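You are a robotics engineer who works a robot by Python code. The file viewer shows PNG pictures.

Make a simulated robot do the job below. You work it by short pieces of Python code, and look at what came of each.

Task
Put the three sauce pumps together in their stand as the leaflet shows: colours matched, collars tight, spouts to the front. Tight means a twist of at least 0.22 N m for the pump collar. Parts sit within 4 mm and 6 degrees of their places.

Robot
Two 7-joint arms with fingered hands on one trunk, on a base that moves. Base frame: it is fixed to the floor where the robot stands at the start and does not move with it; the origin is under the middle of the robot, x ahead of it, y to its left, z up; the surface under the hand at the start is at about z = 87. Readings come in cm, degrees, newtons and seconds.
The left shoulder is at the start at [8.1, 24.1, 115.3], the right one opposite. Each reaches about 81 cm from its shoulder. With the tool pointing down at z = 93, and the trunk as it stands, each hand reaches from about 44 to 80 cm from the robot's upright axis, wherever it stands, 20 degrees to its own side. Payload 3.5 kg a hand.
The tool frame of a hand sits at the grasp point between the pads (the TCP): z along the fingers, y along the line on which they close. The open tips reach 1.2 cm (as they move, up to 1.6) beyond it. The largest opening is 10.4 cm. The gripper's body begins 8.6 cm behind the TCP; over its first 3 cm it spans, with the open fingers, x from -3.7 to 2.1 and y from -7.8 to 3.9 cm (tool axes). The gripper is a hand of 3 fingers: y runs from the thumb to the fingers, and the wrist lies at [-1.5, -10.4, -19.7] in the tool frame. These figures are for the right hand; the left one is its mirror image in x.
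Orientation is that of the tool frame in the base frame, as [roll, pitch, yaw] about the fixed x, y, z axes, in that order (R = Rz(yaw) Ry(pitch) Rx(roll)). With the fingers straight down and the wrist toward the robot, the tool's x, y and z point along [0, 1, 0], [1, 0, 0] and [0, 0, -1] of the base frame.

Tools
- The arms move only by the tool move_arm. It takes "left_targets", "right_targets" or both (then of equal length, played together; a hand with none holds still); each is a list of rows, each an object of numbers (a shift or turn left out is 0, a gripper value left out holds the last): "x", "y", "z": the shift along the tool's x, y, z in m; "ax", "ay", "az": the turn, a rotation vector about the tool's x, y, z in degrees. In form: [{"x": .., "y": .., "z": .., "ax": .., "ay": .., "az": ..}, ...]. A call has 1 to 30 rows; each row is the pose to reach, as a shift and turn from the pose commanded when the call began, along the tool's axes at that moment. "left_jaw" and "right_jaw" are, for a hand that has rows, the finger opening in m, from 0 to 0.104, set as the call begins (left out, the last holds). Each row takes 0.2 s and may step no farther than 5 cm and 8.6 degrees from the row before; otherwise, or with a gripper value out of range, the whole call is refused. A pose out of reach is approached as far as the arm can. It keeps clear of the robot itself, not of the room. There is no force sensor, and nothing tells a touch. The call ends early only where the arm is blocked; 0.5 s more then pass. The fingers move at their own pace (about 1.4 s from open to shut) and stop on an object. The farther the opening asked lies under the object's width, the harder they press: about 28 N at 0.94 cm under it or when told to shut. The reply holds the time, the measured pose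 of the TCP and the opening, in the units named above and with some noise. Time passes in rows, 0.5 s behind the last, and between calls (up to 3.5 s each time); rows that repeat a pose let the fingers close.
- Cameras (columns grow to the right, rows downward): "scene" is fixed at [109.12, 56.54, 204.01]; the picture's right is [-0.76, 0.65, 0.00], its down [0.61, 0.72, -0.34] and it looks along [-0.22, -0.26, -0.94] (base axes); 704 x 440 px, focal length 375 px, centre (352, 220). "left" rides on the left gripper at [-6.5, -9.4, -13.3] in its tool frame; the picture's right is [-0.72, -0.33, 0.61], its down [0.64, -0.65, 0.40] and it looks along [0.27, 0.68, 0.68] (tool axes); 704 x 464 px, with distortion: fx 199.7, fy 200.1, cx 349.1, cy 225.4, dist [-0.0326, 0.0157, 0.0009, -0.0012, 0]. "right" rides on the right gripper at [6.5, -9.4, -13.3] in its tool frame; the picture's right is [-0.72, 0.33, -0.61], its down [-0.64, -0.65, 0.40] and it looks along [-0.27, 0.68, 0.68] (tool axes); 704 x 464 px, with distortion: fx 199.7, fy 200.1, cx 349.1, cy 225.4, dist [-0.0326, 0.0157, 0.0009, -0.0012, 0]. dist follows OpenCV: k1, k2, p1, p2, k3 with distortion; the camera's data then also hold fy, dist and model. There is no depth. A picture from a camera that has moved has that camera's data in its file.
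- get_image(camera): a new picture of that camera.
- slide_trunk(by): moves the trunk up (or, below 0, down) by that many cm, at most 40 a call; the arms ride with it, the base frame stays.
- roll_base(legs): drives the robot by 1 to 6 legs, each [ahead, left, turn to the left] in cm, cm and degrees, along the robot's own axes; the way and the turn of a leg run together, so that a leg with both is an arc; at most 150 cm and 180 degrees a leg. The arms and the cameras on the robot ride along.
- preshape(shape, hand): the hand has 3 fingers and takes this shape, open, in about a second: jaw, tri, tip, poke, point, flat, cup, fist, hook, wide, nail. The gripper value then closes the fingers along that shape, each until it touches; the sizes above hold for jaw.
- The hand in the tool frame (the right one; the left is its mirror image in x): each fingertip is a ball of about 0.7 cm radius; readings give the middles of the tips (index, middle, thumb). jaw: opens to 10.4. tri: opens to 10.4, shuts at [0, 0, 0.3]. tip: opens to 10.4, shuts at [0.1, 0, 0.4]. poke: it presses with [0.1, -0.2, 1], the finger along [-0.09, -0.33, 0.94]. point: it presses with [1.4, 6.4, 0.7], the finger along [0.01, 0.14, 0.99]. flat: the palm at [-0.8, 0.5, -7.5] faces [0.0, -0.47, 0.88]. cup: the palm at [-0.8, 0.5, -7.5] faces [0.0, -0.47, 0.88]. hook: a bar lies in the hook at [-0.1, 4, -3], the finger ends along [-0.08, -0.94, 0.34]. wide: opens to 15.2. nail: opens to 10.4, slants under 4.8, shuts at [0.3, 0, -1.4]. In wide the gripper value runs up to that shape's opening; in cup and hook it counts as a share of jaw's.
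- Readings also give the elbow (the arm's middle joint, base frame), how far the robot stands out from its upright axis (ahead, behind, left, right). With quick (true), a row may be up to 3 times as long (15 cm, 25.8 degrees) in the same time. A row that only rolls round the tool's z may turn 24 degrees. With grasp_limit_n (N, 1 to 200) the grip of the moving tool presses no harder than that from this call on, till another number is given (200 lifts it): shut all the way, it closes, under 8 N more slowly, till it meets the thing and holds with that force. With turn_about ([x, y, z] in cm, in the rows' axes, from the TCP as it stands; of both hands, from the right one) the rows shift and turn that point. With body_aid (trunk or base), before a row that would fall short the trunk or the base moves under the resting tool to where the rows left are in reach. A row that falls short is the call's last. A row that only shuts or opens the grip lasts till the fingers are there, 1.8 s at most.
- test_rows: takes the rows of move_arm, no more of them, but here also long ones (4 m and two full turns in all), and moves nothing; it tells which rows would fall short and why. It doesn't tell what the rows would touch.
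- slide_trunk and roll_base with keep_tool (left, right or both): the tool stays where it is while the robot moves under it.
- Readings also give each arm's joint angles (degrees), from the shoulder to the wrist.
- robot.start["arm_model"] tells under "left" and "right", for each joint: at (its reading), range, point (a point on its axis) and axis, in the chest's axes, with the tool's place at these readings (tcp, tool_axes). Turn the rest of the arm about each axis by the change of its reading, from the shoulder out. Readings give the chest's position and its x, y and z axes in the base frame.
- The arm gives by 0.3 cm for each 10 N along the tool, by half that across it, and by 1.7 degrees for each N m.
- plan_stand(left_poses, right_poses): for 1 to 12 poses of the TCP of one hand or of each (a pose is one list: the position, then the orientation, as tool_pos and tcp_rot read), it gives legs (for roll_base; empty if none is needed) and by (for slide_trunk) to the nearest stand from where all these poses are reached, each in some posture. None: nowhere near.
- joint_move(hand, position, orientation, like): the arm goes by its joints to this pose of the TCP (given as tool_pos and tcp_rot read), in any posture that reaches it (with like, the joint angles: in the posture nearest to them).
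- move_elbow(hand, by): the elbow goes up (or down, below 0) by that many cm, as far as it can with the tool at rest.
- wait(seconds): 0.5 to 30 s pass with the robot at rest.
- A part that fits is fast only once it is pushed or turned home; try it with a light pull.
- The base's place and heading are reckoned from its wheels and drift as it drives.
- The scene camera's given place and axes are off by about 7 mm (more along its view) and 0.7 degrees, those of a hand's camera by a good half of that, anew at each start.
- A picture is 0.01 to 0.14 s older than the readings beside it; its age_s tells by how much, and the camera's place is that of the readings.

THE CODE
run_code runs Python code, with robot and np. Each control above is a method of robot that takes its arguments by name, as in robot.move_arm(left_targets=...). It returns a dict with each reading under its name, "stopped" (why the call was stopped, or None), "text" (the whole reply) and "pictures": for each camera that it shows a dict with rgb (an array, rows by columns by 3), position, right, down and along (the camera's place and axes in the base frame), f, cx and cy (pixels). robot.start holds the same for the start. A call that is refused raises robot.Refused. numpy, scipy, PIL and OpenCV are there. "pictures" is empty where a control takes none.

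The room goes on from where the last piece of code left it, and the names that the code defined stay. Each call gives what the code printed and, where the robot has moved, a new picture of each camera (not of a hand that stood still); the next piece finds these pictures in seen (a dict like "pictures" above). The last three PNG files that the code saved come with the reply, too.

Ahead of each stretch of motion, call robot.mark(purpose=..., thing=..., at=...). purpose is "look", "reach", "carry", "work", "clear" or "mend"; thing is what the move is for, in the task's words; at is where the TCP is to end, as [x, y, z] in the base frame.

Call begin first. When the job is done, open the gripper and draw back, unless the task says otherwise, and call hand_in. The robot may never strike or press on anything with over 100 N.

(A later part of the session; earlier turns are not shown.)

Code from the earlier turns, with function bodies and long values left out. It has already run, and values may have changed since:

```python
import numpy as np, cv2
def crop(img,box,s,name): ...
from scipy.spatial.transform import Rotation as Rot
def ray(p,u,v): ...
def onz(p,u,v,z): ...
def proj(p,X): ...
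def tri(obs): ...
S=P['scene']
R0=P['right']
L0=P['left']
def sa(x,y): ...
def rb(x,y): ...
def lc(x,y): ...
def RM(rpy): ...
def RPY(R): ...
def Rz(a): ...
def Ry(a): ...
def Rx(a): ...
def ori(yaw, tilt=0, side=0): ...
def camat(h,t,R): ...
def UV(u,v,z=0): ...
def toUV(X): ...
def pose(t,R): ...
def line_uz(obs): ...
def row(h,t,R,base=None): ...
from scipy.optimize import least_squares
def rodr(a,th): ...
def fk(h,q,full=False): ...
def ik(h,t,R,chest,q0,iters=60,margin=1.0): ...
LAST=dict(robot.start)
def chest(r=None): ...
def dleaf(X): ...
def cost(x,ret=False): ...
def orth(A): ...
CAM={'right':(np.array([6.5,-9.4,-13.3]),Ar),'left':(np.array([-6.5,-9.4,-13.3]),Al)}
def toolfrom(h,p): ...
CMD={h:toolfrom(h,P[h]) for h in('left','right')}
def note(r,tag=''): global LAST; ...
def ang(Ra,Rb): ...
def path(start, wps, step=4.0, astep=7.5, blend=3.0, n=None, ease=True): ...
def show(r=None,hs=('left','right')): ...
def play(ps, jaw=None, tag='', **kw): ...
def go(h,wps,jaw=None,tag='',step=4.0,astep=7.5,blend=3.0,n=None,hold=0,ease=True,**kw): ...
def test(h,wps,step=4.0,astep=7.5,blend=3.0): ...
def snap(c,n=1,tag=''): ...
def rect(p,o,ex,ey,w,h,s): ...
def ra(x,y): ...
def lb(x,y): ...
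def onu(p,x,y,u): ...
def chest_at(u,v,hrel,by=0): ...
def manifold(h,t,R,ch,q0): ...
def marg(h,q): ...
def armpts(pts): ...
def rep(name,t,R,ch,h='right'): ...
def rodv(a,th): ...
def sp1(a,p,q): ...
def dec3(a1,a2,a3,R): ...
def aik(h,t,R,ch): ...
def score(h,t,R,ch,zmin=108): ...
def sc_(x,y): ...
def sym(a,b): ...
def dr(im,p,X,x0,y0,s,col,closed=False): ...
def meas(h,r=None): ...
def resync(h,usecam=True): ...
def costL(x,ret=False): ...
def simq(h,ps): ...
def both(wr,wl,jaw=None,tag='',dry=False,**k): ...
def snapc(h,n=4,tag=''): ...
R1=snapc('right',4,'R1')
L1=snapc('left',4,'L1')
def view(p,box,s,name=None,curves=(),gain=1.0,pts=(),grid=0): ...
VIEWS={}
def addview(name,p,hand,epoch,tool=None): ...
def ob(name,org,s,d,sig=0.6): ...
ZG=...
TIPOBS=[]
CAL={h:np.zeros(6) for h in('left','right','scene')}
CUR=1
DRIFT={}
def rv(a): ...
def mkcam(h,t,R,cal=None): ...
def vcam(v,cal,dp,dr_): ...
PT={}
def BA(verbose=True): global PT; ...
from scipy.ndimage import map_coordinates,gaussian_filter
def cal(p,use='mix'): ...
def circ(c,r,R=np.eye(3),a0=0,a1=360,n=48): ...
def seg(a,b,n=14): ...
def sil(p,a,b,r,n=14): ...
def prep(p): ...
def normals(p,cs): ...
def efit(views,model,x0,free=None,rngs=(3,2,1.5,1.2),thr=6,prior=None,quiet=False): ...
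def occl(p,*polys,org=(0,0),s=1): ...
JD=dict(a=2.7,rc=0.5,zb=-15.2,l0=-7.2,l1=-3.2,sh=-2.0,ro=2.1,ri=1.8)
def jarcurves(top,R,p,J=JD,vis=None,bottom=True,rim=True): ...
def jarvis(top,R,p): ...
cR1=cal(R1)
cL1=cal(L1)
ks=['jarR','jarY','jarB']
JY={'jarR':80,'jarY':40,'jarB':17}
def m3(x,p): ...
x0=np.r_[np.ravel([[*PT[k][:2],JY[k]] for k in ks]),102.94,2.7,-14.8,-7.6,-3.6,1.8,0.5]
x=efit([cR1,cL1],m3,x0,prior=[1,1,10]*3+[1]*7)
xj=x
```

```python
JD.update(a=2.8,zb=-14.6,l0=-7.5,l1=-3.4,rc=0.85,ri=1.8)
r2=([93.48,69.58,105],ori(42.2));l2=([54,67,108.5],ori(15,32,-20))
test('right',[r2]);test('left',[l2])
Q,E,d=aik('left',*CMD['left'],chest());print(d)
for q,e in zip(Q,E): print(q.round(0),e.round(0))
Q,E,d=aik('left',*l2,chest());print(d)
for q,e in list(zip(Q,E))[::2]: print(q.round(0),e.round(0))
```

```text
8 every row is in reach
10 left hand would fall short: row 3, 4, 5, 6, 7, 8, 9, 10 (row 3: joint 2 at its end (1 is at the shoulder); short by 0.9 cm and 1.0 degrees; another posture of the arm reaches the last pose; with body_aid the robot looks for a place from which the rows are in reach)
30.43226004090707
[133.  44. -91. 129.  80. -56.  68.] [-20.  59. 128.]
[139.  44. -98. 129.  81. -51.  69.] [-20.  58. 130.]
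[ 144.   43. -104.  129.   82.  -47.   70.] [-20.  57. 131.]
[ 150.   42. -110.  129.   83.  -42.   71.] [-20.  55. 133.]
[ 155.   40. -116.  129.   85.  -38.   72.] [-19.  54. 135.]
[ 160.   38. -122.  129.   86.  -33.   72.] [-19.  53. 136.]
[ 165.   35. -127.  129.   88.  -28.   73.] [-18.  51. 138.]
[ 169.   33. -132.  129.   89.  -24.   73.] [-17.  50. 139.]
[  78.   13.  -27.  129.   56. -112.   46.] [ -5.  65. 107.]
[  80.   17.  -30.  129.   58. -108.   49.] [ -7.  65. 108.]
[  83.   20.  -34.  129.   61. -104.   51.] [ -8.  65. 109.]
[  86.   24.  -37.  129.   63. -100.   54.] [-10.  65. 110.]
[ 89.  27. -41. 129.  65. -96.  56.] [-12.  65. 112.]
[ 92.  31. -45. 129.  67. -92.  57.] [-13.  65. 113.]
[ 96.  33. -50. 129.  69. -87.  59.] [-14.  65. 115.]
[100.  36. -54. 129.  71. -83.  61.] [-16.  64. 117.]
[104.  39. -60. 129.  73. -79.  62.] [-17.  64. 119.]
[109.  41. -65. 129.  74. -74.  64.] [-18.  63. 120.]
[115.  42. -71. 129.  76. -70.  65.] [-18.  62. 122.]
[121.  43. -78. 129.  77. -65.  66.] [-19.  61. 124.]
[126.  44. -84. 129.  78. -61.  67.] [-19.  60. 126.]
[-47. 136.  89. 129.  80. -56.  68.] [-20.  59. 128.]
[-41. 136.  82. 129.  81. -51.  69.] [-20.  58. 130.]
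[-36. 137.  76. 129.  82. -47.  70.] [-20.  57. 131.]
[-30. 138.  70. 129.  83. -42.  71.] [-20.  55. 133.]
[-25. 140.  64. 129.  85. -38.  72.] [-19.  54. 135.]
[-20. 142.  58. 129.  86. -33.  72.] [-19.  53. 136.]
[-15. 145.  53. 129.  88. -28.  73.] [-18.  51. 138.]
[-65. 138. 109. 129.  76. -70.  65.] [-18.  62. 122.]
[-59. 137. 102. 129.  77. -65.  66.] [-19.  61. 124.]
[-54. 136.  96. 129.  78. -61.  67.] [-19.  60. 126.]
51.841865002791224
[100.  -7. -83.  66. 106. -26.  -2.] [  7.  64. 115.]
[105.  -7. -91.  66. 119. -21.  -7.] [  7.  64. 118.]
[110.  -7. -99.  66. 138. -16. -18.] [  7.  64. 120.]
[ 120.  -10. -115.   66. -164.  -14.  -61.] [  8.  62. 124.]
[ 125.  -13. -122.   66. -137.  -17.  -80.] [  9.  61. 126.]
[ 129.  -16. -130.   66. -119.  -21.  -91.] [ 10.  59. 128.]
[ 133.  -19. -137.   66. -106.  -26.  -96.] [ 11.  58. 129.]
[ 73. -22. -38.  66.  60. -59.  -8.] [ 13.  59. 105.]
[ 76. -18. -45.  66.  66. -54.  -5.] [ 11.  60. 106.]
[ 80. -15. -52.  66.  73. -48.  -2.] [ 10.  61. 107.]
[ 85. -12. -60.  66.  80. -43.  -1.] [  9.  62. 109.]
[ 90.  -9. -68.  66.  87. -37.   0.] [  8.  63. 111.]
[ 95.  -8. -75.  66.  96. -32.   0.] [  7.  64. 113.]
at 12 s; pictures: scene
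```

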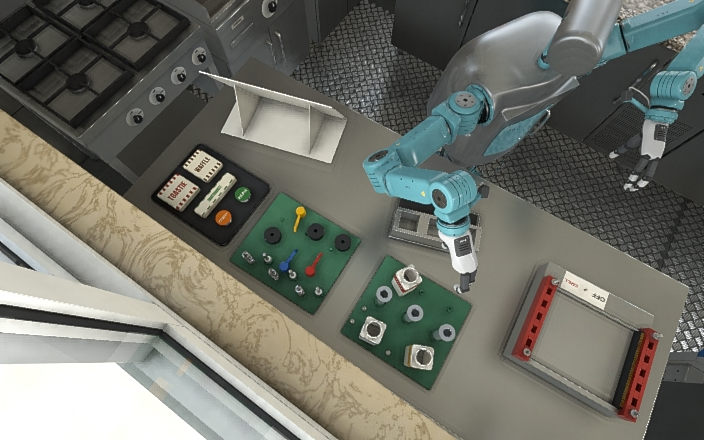

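```python
def chk(h,wps,every=2,**k):
    ps=path(CMD[h],wps,**k);o=simq(h,ps)
    for (q,e,pts),(t,R) in list(zip(o,ps))[::-every][::-1]: print('  ',t.round(1),q.round(0),round(e,2),'elbow uv',toUV(pts[3]).round(0))
    return test(h,wps,**{a:b for a,b in k.items() if a in('step','astep','blend')})
chk('right',[r2])
robot.mark(purpose='reach',thing='yellow jar',at=[93.5,69.6,99.3])
r=go('right',[r2],jaw=8.0,tag='preY');show(hs=['right'])
robot.mark(purpose='look',thing='stand',at=[54,67,108.5])
r=robot.joint_move(hand='left',position=[54,67,108.5],orientation=[float(a) for a in RPY(l2[1])],like=[97,-8,-78,66,100,-30,0]);CMD['left']=(np.array(l2[0],float),l2[1]);note(r,'leftwatch');show()
R2=snapc('right',4,'R2');L2=snapc('left',4,'L2')
```

```text
[ 80.6  59.7 116. ] [105.  80. -54.  87.  74. -96.  17.] 0.0 elbow uv [ 78.   6. 118.]
   [ 85.2  63.3 112. ] [101.  75. -57.  75.  68. -88.  18.] 0.0 elbow uv [ 78.   8. 117.]
   [ 89.9  66.9 108. ] [ 99.  67. -59.  59.  61. -80.  17.] 0.01 elbow uv [ 79.  13. 117.]
   [ 93.5  69.6 105. ] [101.  57. -61.  37.  57. -72.  13.] 0.01 elbow uv [ 78.  18. 117.]
8 every row is in reach
t 13.7 stopped: None
  right [93.57, 69.32, 104.99] [-179.6, -0.1, 132.0] w 7.98 q [100.9, 56.5, -58.9, 36.2, 55.9, -72.8, 12.5] elbow [69.15, 41.11, 117.0] | cmd [ 93.48  69.58 105.  ]
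t 19.1 stopped: None
  left [54.04, 66.97, 108.38] [146.5, 16.8, 94.2] w 10.38 q [94.4, -7.9, -74.9, 65.8, 95.1, -32.0, 0.5] elbow [7.55, 63.65, 112.95] | cmd [ 54.   67.  108.5]
  right [93.53, 69.6, 104.94] [-179.8, -0.2, 131.9] w 7.98 q [102.2, 56.8, -62.1, 36.2, 57.8, -72.2, 13.2] elbow [69.41, 40.84, 117.11] | cmd [ 93.48  69.58 105.  ]
at 19 s; pictures: scene, right, left
```

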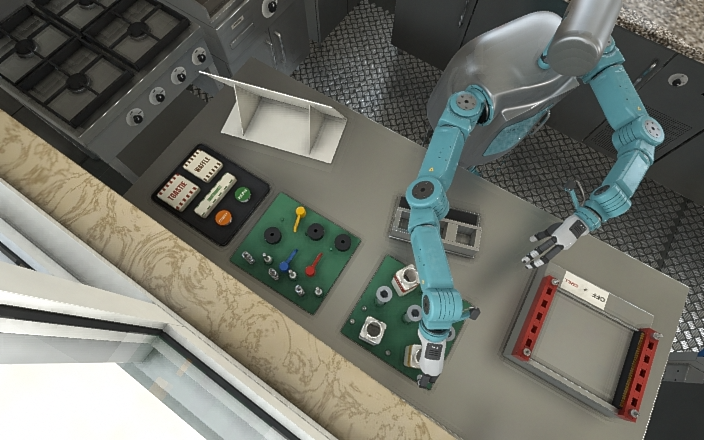

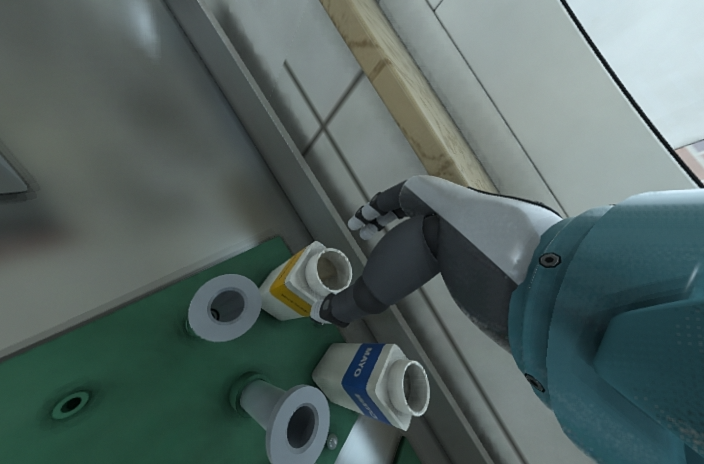

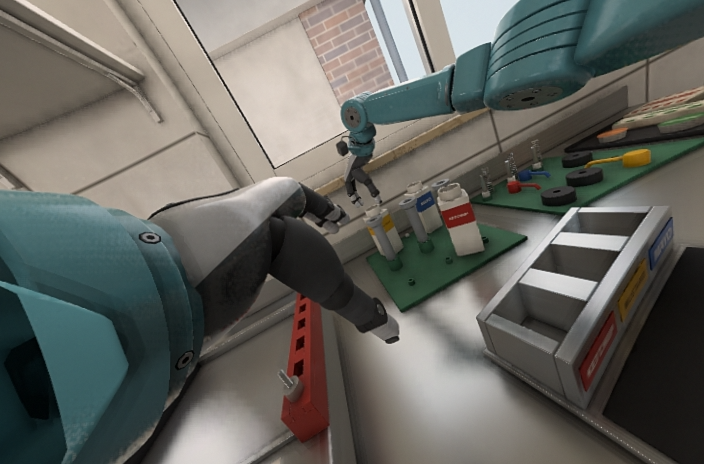

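```python
cR2=cal(R2);cL2=cal(L2)
JP={k:(np.r_[xj[3*i:3*i+2],103.0],xj[3*i+2]) for i,k in enumerate(ks)}
t,R=cR2['tool'];tips=[t+R@np.array(a) for a in LAST['right_fingertips']];print(LAST['right_fingertips'])
def sph(p,c,r):
    d=np.array(c)-p['position'];d/=np.linalg.norm(d);a=np.cross(d,[0,0,1.]);a/=np.linalg.norm(a);return circ(c,r,np.array([a,np.cross(d,a),d]).T,n=30)
cs=[(c,(255,0,255)) for k in('jarY','jarB') for c in jarcurves(JP[k][0],Rz(JP[k][1]),cR2)]+[(circ(PT[k],r_),(0,255,255)) for k in('cyl3','cyl2') for r_ in(1.0,2.15)]+[(sph(cR2,c,.7),(255,255,0)) for c in tips]
view(cR2,(170,190,440,464),5,'a.png',cs,1.4,grid=20)
view(cL2,(350,160,704,440),4,'b.png',[],1.1,grid=20)
print({k:proj(cR2,PT[k])[0] for k in('mBfl','ring3','ball1','ball2','mAfl')})
view(cR2,(0,330,200,464),5,'c.png',[],1.4,grid=20)
```

```text
[[0.59, 4.73, 0.48], [-1.1, 4.72, 0.37], [0.04, -4.82, 0.3]]
{'mBfl': array([277.55, 234.74]), 'ring3': array([ 62.87, 407.2 ]), 'ball1': array([331.49, 444.61]), 'ball2': array([358.35, 409.29]), 'mAfl': array([403.8 , 437.92])}
at 19 s; pictures: a.png, b.png, c.png
```

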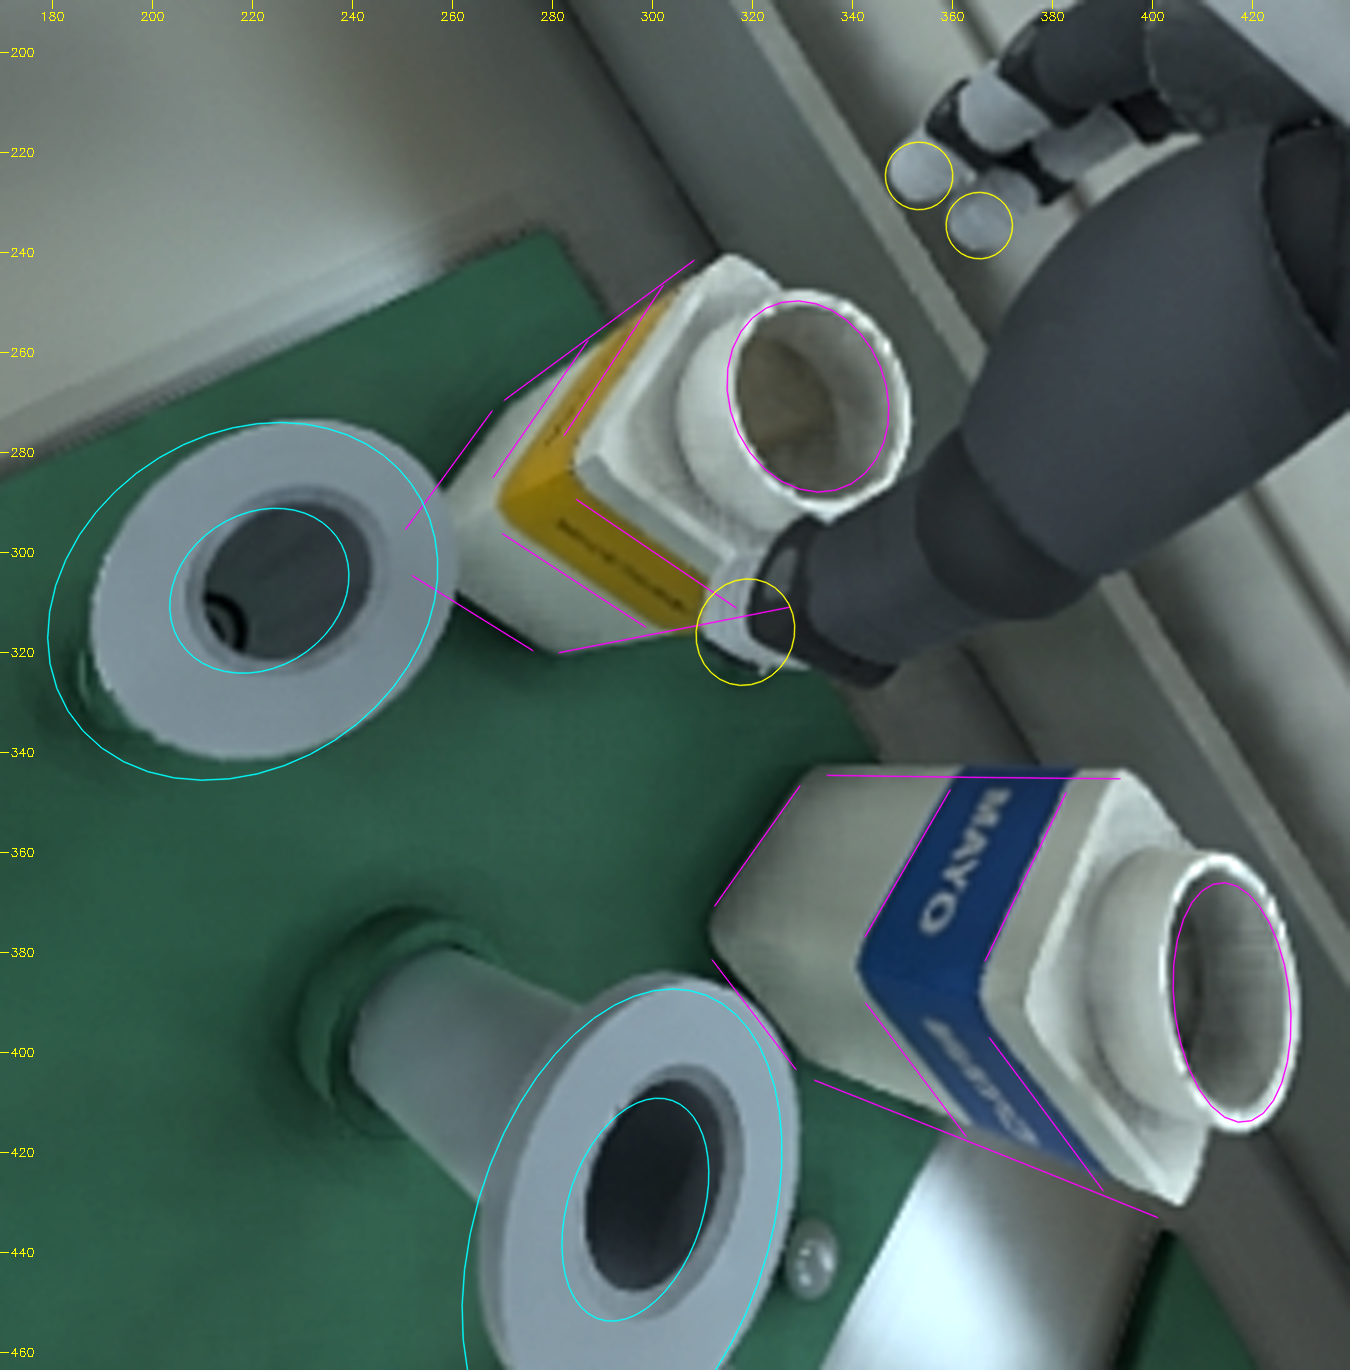

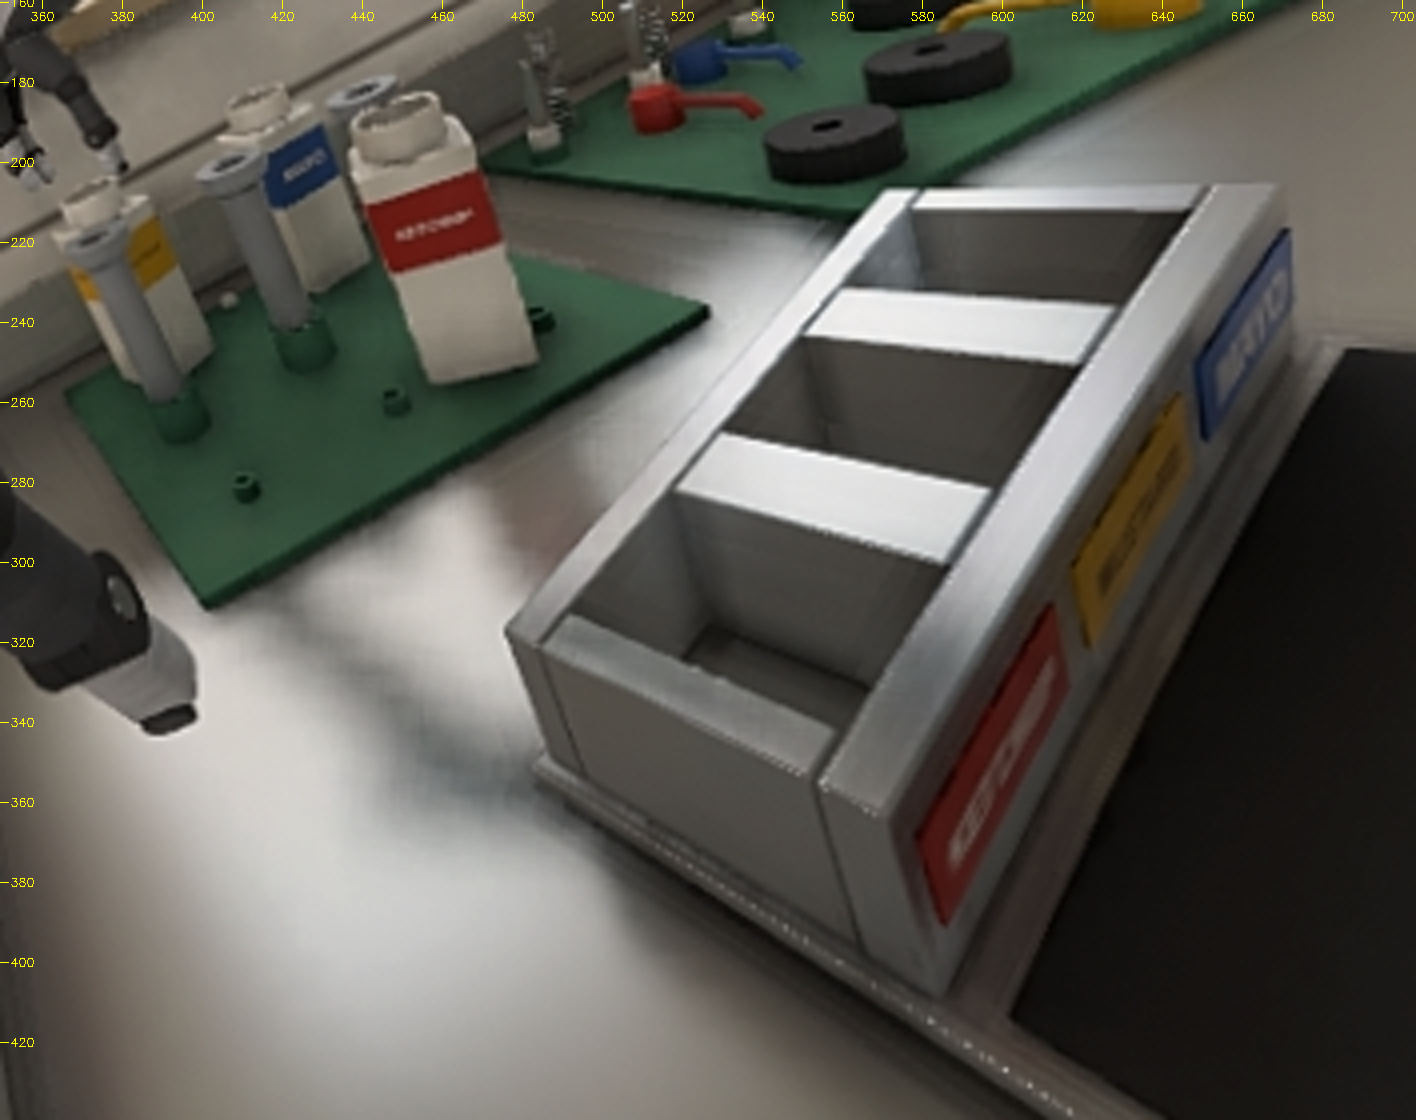

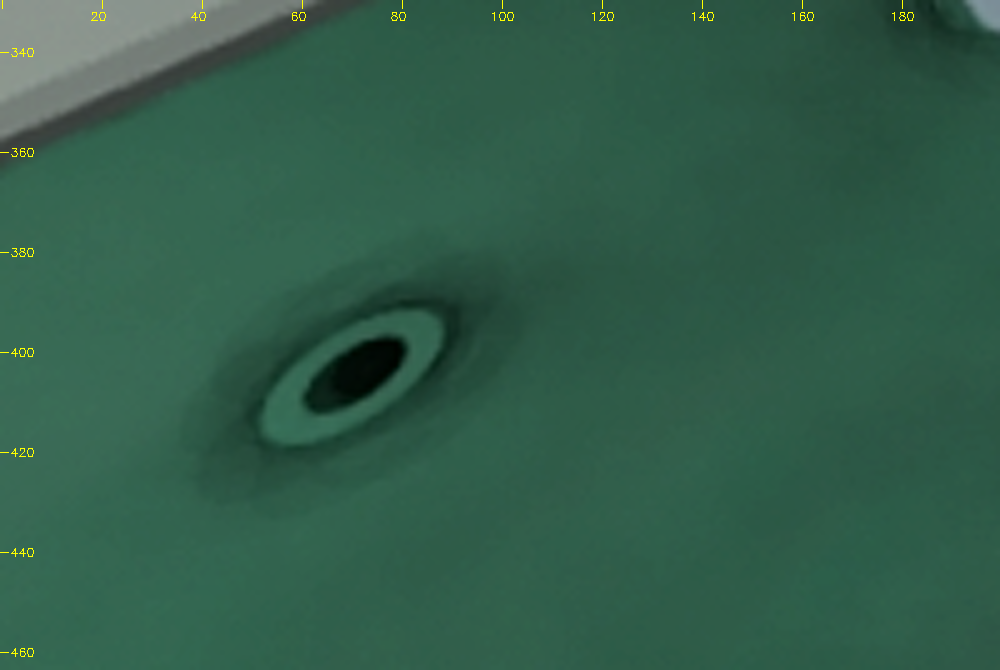

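```python
def cfit(p,uv,z,rs,arcs=None,rngs=(3,2,1.5),quiet=True):
    c=onz(p,*uv,z);arcs=arcs or [(0,360)]*len(rs)
    x=efit([p],lambda x,p:[circ([x[0],x[1],z],r_,a0=a[0],a1=a[1]) for r_,a in zip(x[2:],arcs)],np.r_[c[:2],rs],rngs=rngs,quiet=quiet)
    return proj(p,[x[0],x[1],z])[0],np.r_[x[:2],z],x[2:]
addview('R2',R2,'right',1);addview('L2',L2,'left',1)
ob('R2',(170,190),5,dict(mBfl=(545,228),mAfl=(1165,1230),ball1=(813,1259)),0.6)
ov=[]
for nm,p,lst in(('R2',cR2,[('cyl3',(227,305.5),102.36,[0.9,2.05]),('cyl2',(300.5,426),102.36,[0.9,2.05]),('jarY',(333,269),103,[1.8]),('jarB',(416,388),103,[1.8]),('ring3',(70.5,404.5),88.96,[0.45,0.8])]),
                ('R1',cR1,[('cyl3',(327,238),102.36,[0.9,2.1]),('cyl1',(349,344),102.36,[0.9,2.1]),('jarR',(304,337),103,[1.8])])):
    q={k:v for k,v in p.items() if k!='occ'}
    for k,uv,z,rs in lst:
        u,c,r_=cfit(q,uv,z,rs);print(nm,k,u,c,r_);VIEWS[nm]['obs'][k]=(u[0],u[1],0.3)
        if nm=='R2': ov+=[(circ(c,a),(255,0,255)) for a in r_]
view(cR2,(170,190,440,464),5,'a.png',ov,1.4)
ob('L2',(350,160),4,dict(mBnl=(208,598),mBfl=(66,398),mBnr=(710,307),cyl3=(96,240),cyl2=(233,162),cyl1=(362,89),jarR=(395,112),jarB=(258,97),ring3=(246,481),ring2=(397,397),ball3=(229,300),col1=(828,124),col2=(930,49),
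  sLB=(504,630),sLF=(880,816),sRB=(886,188),sRF=(1275,184),rBL=(568,616),rBR=(678,488),rFR=(948,564),rFL=(838,733),yBL=(722,433),yBR=(805,334),yFL=(993,489),yFR=(1081,365),bBL=(841,288),bBR=(912,208),bFL=(1117,306),bFR=(1190,211)),0.6)
ft=LAST['right_fingertips']
TIPOBS[:]=[('right',ft[0],170+919/5-.4,190+172/5-.4,1.2),('right',ft[1],170+980/5-.4,190+221/5-.4,1.2)]
BA()
```

```text
R2 cyl3 [228.   305.23] [ 84.94  69.01 102.36] [0.98 2.09]
R2 cyl2 [301.1  425.62] [ 87.87  60.29 102.36] [0.98 2.1 ]
R2 jarY [333.78 269.24] [ 93.64  69.43 103.  ] [1.84]
R2 jarB [416.87 386.4 ] [ 99.08  56.45 103.  ] [2.03]
R2 ring3 [ 70.86 404.24] [76.56 66.21 88.96] [0.39 0.68]
R1 cyl3 [327.57 237.61] [ 84.6   69.01 102.36] [1.   2.12]
R1 cyl1 [349.26 344.22] [ 90.62  51.22 102.36] [1.01 2.11]
R1 jarR [305.65 336.44] [ 82.19  51.89 103.  ] [1.99]
S rms 0.38 dp [-0.  0.  0.  0.  0. -0.] []
R0 rms 0.47 dp [-0.01  0.02  0.    0.04  0.02  0.02] []
L0 rms 0.43 dp [ 0.01 -0.02  0.02 -0.03 -0.03 -0.02] []
R1 rms 0.25 dp [ 0.03 -0.02 -0.02  0.01 -0.02 -0.02] []
L1 rms 0.4 dp [-0.01  0.   -0.   -0.03 -0.01  0.02] []
R2 rms 0.24 dp [-0.01  0.01  0.02 -0.03 -0.02 -0.01] []
L2 rms 0.41 dp [-0.    0.01 -0.01  0.05  0.03  0.  ] []
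left [ 0.25 -0.31 -0.59 -0.    0.06  0.07] +- [0.13 0.15 0.16 0.13 0.11 0.12]
right [ 0.1  -0.47 -0.12  0.07 -0.37  0.18] +- [0.09 0.11 0.12 0.13 0.12 0.11]
scene [-0.13 -0.2  -0.05  0.09  0.19  0.19] +- [0.43 0.42 0.35 0.21 0.23 0.2 ]
drift {0: array([-0.44,  0.34,  0.67])}
bBL [69.25 42.27 93.73]; bBR [72.6  37.51 93.74]; bFL [64.54 39.07 93.74]; bFR [67.78 34.42 93.74]; ball1 [96.02 49.47 88.73]; ball2 [101.24  50.16  88.74]; ball3 [98.87 63.62 88.74]; col1 [88.11 29.48 90.23]; col2 [92.61 21.17 90.22]; col3 [104.    13.45  90.22]; cyl1 [ 90.77  50.87 102.26]; cyl2 [ 87.68  60.02 102.25]; cyl3 [ 84.72  68.9  102.25]; jarB [ 99.12  56.05 102.89]; jarR [ 82.19  51.61 102.89]; jarY [ 93.58  69.32 102.9 ]; mAfl [108.95  41.05  87.53]; mAfr [119.39  10.91  87.54]; mAnl [82.74 32.03 87.53]; mAnr [92.76  2.06 87.54]; mBfl [96.23 78.63 87.53]; mBfr [105.61  50.13  87.54]; mBnl [70.05 69.68 87.54]; mBnr [79.46 41.41 87.54]; rBL [58.69 57.09 93.73]; rBR [62.06 52.22 93.74]; rFL [53.96 53.76 93.74]; rFR [57.39 48.96 93.75]; ring1 [82.3  48.02 88.78]; ring2 [79.23 57.05 88.77]; ring3 [76.27 66.06 88.78]; sLB [58.69 58.9  93.73]; sLF [52.29 54.32 93.73]; sRB [74.29 36.97 93.74]; sRF [67.99 32.5  93.74]; yBL [63.98 49.65 93.73]; yBR [67.3  44.91 93.74]; yFL [59.26 46.39 93.75]; yFR [62.64 41.62 93.74];
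at 19 s; pictures: a.png
```

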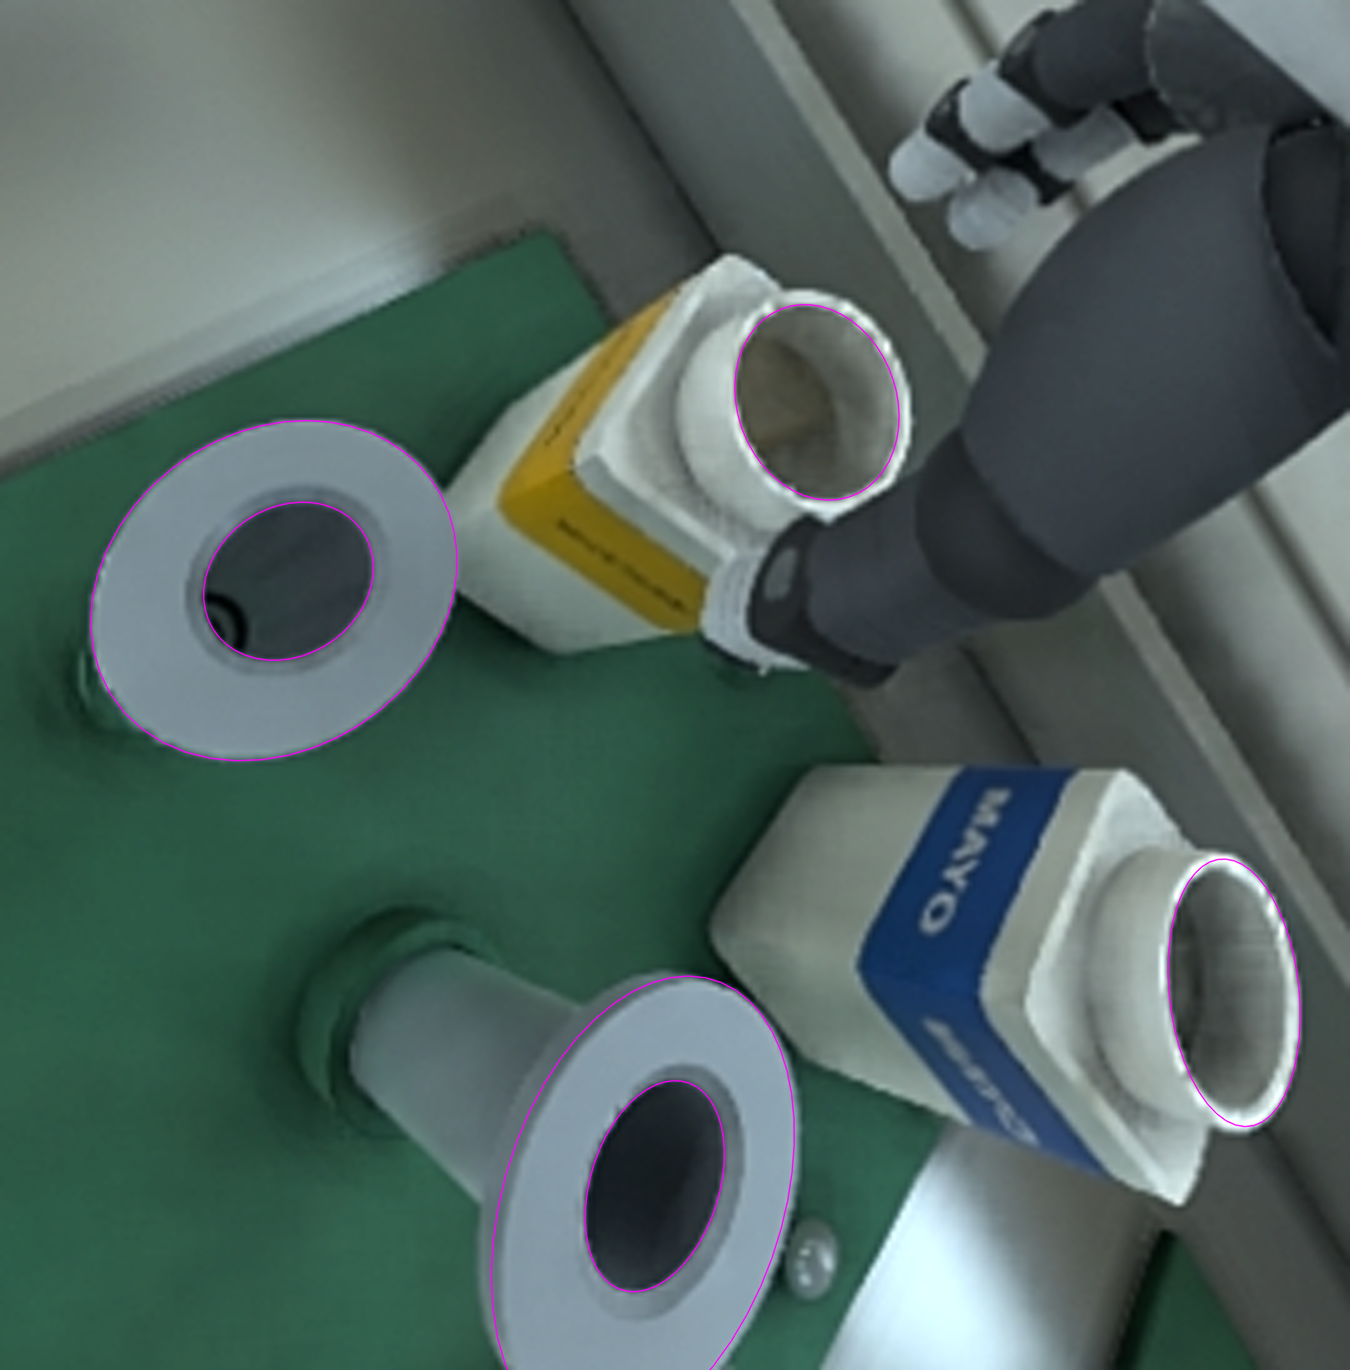

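```python
def _X(c): return c[0] if isinstance(c,tuple) else c
def efit(views,model,x0,free=None,rngs=(3,2,1.5,1.2),thr=5,prior=None,quiet=False):
    x=np.array(x0,float);free=np.arange(len(x)) if free is None else np.array(free);xi=x.copy()
    for rg in rngs:
        T=[]
        for p in views:
            im=prep(p);cs=model(x,p);pol=np.concatenate([np.full(len(_X(c)),c[1] if isinstance(c,tuple) else 0) for c in cs])
            uv,N=normals(p,[_X(c) for c in cs]);s=np.arange(-rg-1,rg+1.01,0.25);Q=uv[:,None]+N[:,None]*s[None,:,None]
            v=np.stack([map_coordinates(im[...,c],[Q[...,1],Q[...,0]],order=3,prefilter=False,mode='nearest') for c in range(3)],-1)
            dv=v[:,4:]-v[:,:-4];g=np.linalg.norm(dv,axis=2)/1.73
            g=np.where((pol!=0)[:,None],np.maximum(0,dv.mean(2)*pol[:,None]),g)
            sg=s[2:-2];gw=g*np.exp(-sg**2/(2*(1.5*rg)**2))
            pk=np.zeros_like(g,bool);pk[:,1:-1]=(g[:,1:-1]>=g[:,2:])&(g[:,1:-1]>=g[:,:-2]);i=np.clip(np.argmax(gw*pk,1),1,len(sg)-2);k=np.arange(len(i))
            a,b,c=g[k,i-1],g[k,i],g[k,i+1];off=sg[i]+0.25*np.clip(0.5*(a-c)/(a-2*b+c-1e-9),-1,1)
            ok=pk[k,i]&(b>thr)&(uv>2).all(1)&(uv[:,0]<im.shape[1]-3)&(uv[:,1]<im.shape[0]-3)
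            if 'occ' in p:
                ui=np.clip(uv.round().astype(int),0,[im.shape[1]-1,im.shape[0]-1]);ok&=p['occ'][ui[:,1],ui[:,0]]==0
            T.append((uv+N*off[:,None],N,ok,np.minimum(1,np.sqrt(b/25))))
        def f(y):
            xx=x.copy();xx[free]=y;r=[(((proj(p,np.vstack([_X(c) for c in model(xx,p)]))-q)*N).sum(1)*w)[ok] for p,(q,N,ok,w) in zip(views,T)]
            if prior is not None: r.append((xx-xi)/np.array(prior)*0.5)
            return np.concatenate(r)
        s=least_squares(f,x[free],loss='cauchy',f_scale=0.4);x[free]=s.x
    if not quiet: print('fit',x.round(2).tolist(),'n',len(s.fun),'mad',np.median(np.abs(s.fun)).round(2),'sd',(0.5*np.sqrt(np.diag(np.linalg.pinv(s.jac.T@s.jac)))).round(2).tolist())
    return x
def ovl(cs,col=(255,0,255)): return [(_X(c),col) for c in cs]
def jarcurves(top,R,p,J=JD,vis=None,bottom=True,rim=True,zlo=None):
    a=J['a'];b=a-J['rc'];cs=[]
    if vis is None: vis=jarvis(top,R,p)
    for k in range(4):
        Rk=R@Rz(90*k)
        if vis[k]:
            for z in [J['l0'],J['l1']]+([J['zb']] if bottom else []): cs.append(top+seg([a,-b,z],[a,b,z],12)@Rk.T)
        if vis[k]!=vis[(k+1)%4]:
            s=sil(p,top+Rk@[b,b,zlo or J['zb']+.5],top+Rk@[b,b,J['sh']-.3],J['rc'],24);cs.append(s[0] if vis[k] else s[1])
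    if rim: cs.append((circ(top,J['ri'],R,n=30),-1))
    return cs
o1,o2=cR1['occ'],cL1['occ']
cR1=cal(R1);cL1=cal(L1);cR2=cal(R2);cL2=cal(L2);cR1['occ']=o1;cL1['occ']=o2
occl(cR2,[(690,600),(730,540),(830,500),(910,460),(1000,290),(1350,100),(1350,420),(1100,590),(880,700),(720,680)],[(80,600),(200,440),(400,420),(475,540),(440,680),(250,775)],[(470,1200),(560,1010),(690,955),(810,1050),(800,1369),(500,1369)],org=(170,190),s=5)
occl(cL2,[(55,245),(130,215),(135,260),(185,400),(140,405)],[(195,170),(265,140),(272,200),(315,320),(270,335)],org=(350,160),s=4)
def m3(x,p):
    J=dict(JD,a=x[10],zb=x[11],l0=x[12],l1=x[13],ri=x[14],rc=x[15]);cs=[]
    for i,k in enumerate(ks):
        if (k=='jarB' and (p is cL1 or p is cL2)) or (k=='jarR' and p is cR2): continue
        cs+=jarcurves(np.r_[x[3*i:3*i+2],x[9]],Rz(x[3*i+2]),p,J,jarvis(PT[k],Rz(JP[k][1]),p))
    return cs
x0=np.r_[np.ravel([[*PT[k][:2],JP[k][1]] for k in ks]),102.9,2.75,-14.8,-7.5,-3.4,1.8,0.6]
xj=efit([cR1,cL1,cR2,cL2],m3,x0,prior=[1,1,10]*3+[1]*7)
view(cR2,(240,220,440,450),6,'a.png',ovl(m3(xj,cR2)),1.4);view(cR1,(240,220,400,380),6,'b.png',ovl(m3(xj,cR1)),1.3)
```

```text
fit [82.02, 51.69, 78.28, 93.65, 69.33, 40.14, 99.01, 56.18, 25.65, 102.82, 2.8, -14.54, -7.46, -3.31, 1.86, 0.77] n 979 mad 0.21 sd [0.02, 0.01, 0.35, 0.02, 0.01, 0.42, 0.02, 0.01, 0.37, 0.02, 0.01, 0.03, 0.03, 0.03, 0.01, 0.05]
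at 19 s; pictures: a.png, b.png
```

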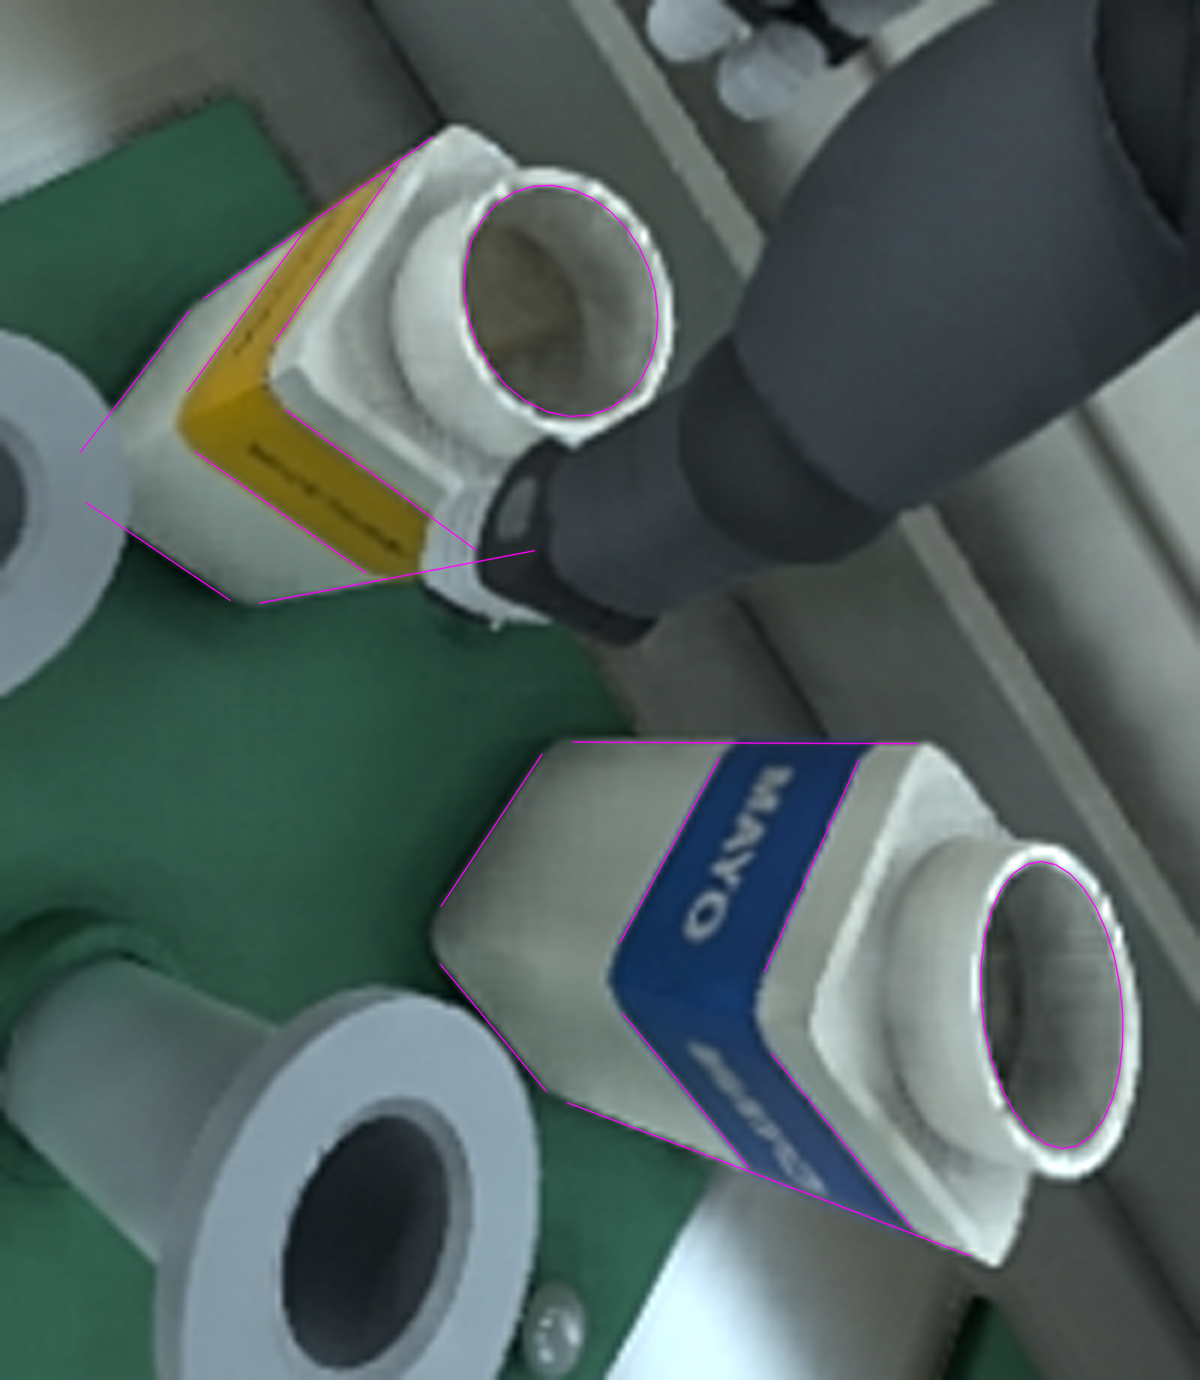

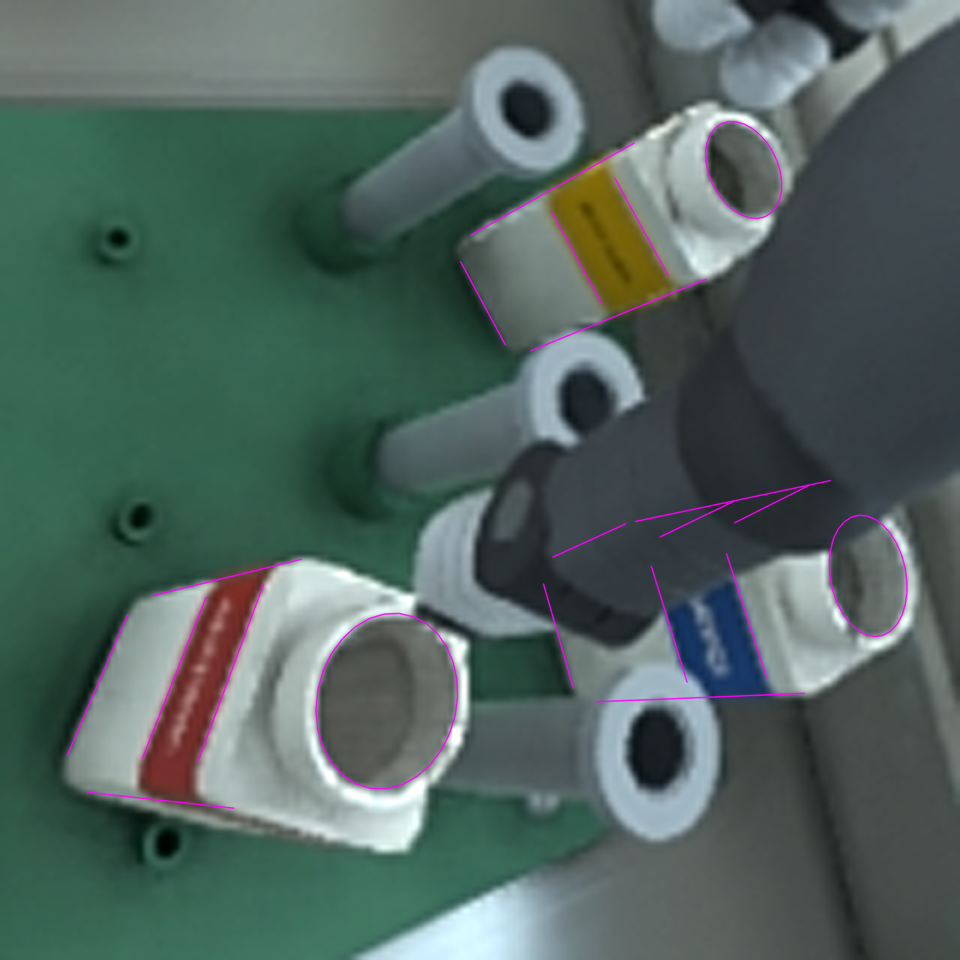

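```python
JD.update(a=2.8,zb=-14.55,l0=-7.46,l1=-3.31,rc=0.77,ri=1.86)
JP={k:(np.r_[xj[3*i:3*i+2],102.85],xj[3*i+2]) for i,k in enumerate(ks)}
def grip(h,w,lim=None,tag='grip',rows=1):
    kw={} if lim is None else dict(grasp_limit_n=lim)
    return play({h:[CMD[h]]*rows},{h:w},tag,**kw)
top,yw=JP['jarY'];Rg=ori(yw);g=np.r_[top[:2],99.0]+Rg@[0.1,0,0]
robot.mark(purpose='reach',thing='yellow jar',at=g.tolist())
go('right',[(g,Rg)],step=2.5,tag='downY');show(hs=['right'])
grip('right',0,15);show(hs=['right']);print(LAST['right_fingertips'])
R3=snapc('right',3,'R3');cR3=cal(R3)
view(cR3,(220,190,440,400),6,'a.png',ovl(jarcurves(top,Rz(yw),cR3)),1.4)
```

```text
t 20.3 stopped: None
  right [93.63, 69.33, 99.09] [-179.9, -0.1, 129.8] w 7.98 q [92.0, 60.2, -61.1, 42.8, 58.7, -66.8, 20.3] elbow [70.11, 39.5, 114.16] | cmd [93.59 69.41 99.  ]
t 22.0 stopped: None
  right [93.63, 69.32, 99.09] [-179.9, -0.1, 129.8] w 5.13 q [92.0, 60.2, -61.1, 42.7, 58.7, -66.8, 20.2] elbow [70.11, 39.5, 114.16] | cmd [93.59 69.41 99.  ]
[[0.59, 3.23, 0.41], [-1.1, 3.28, 0.34], [0.08, -3.38, 0.26]]
at 22 s; pictures: scene, right, a.png
```

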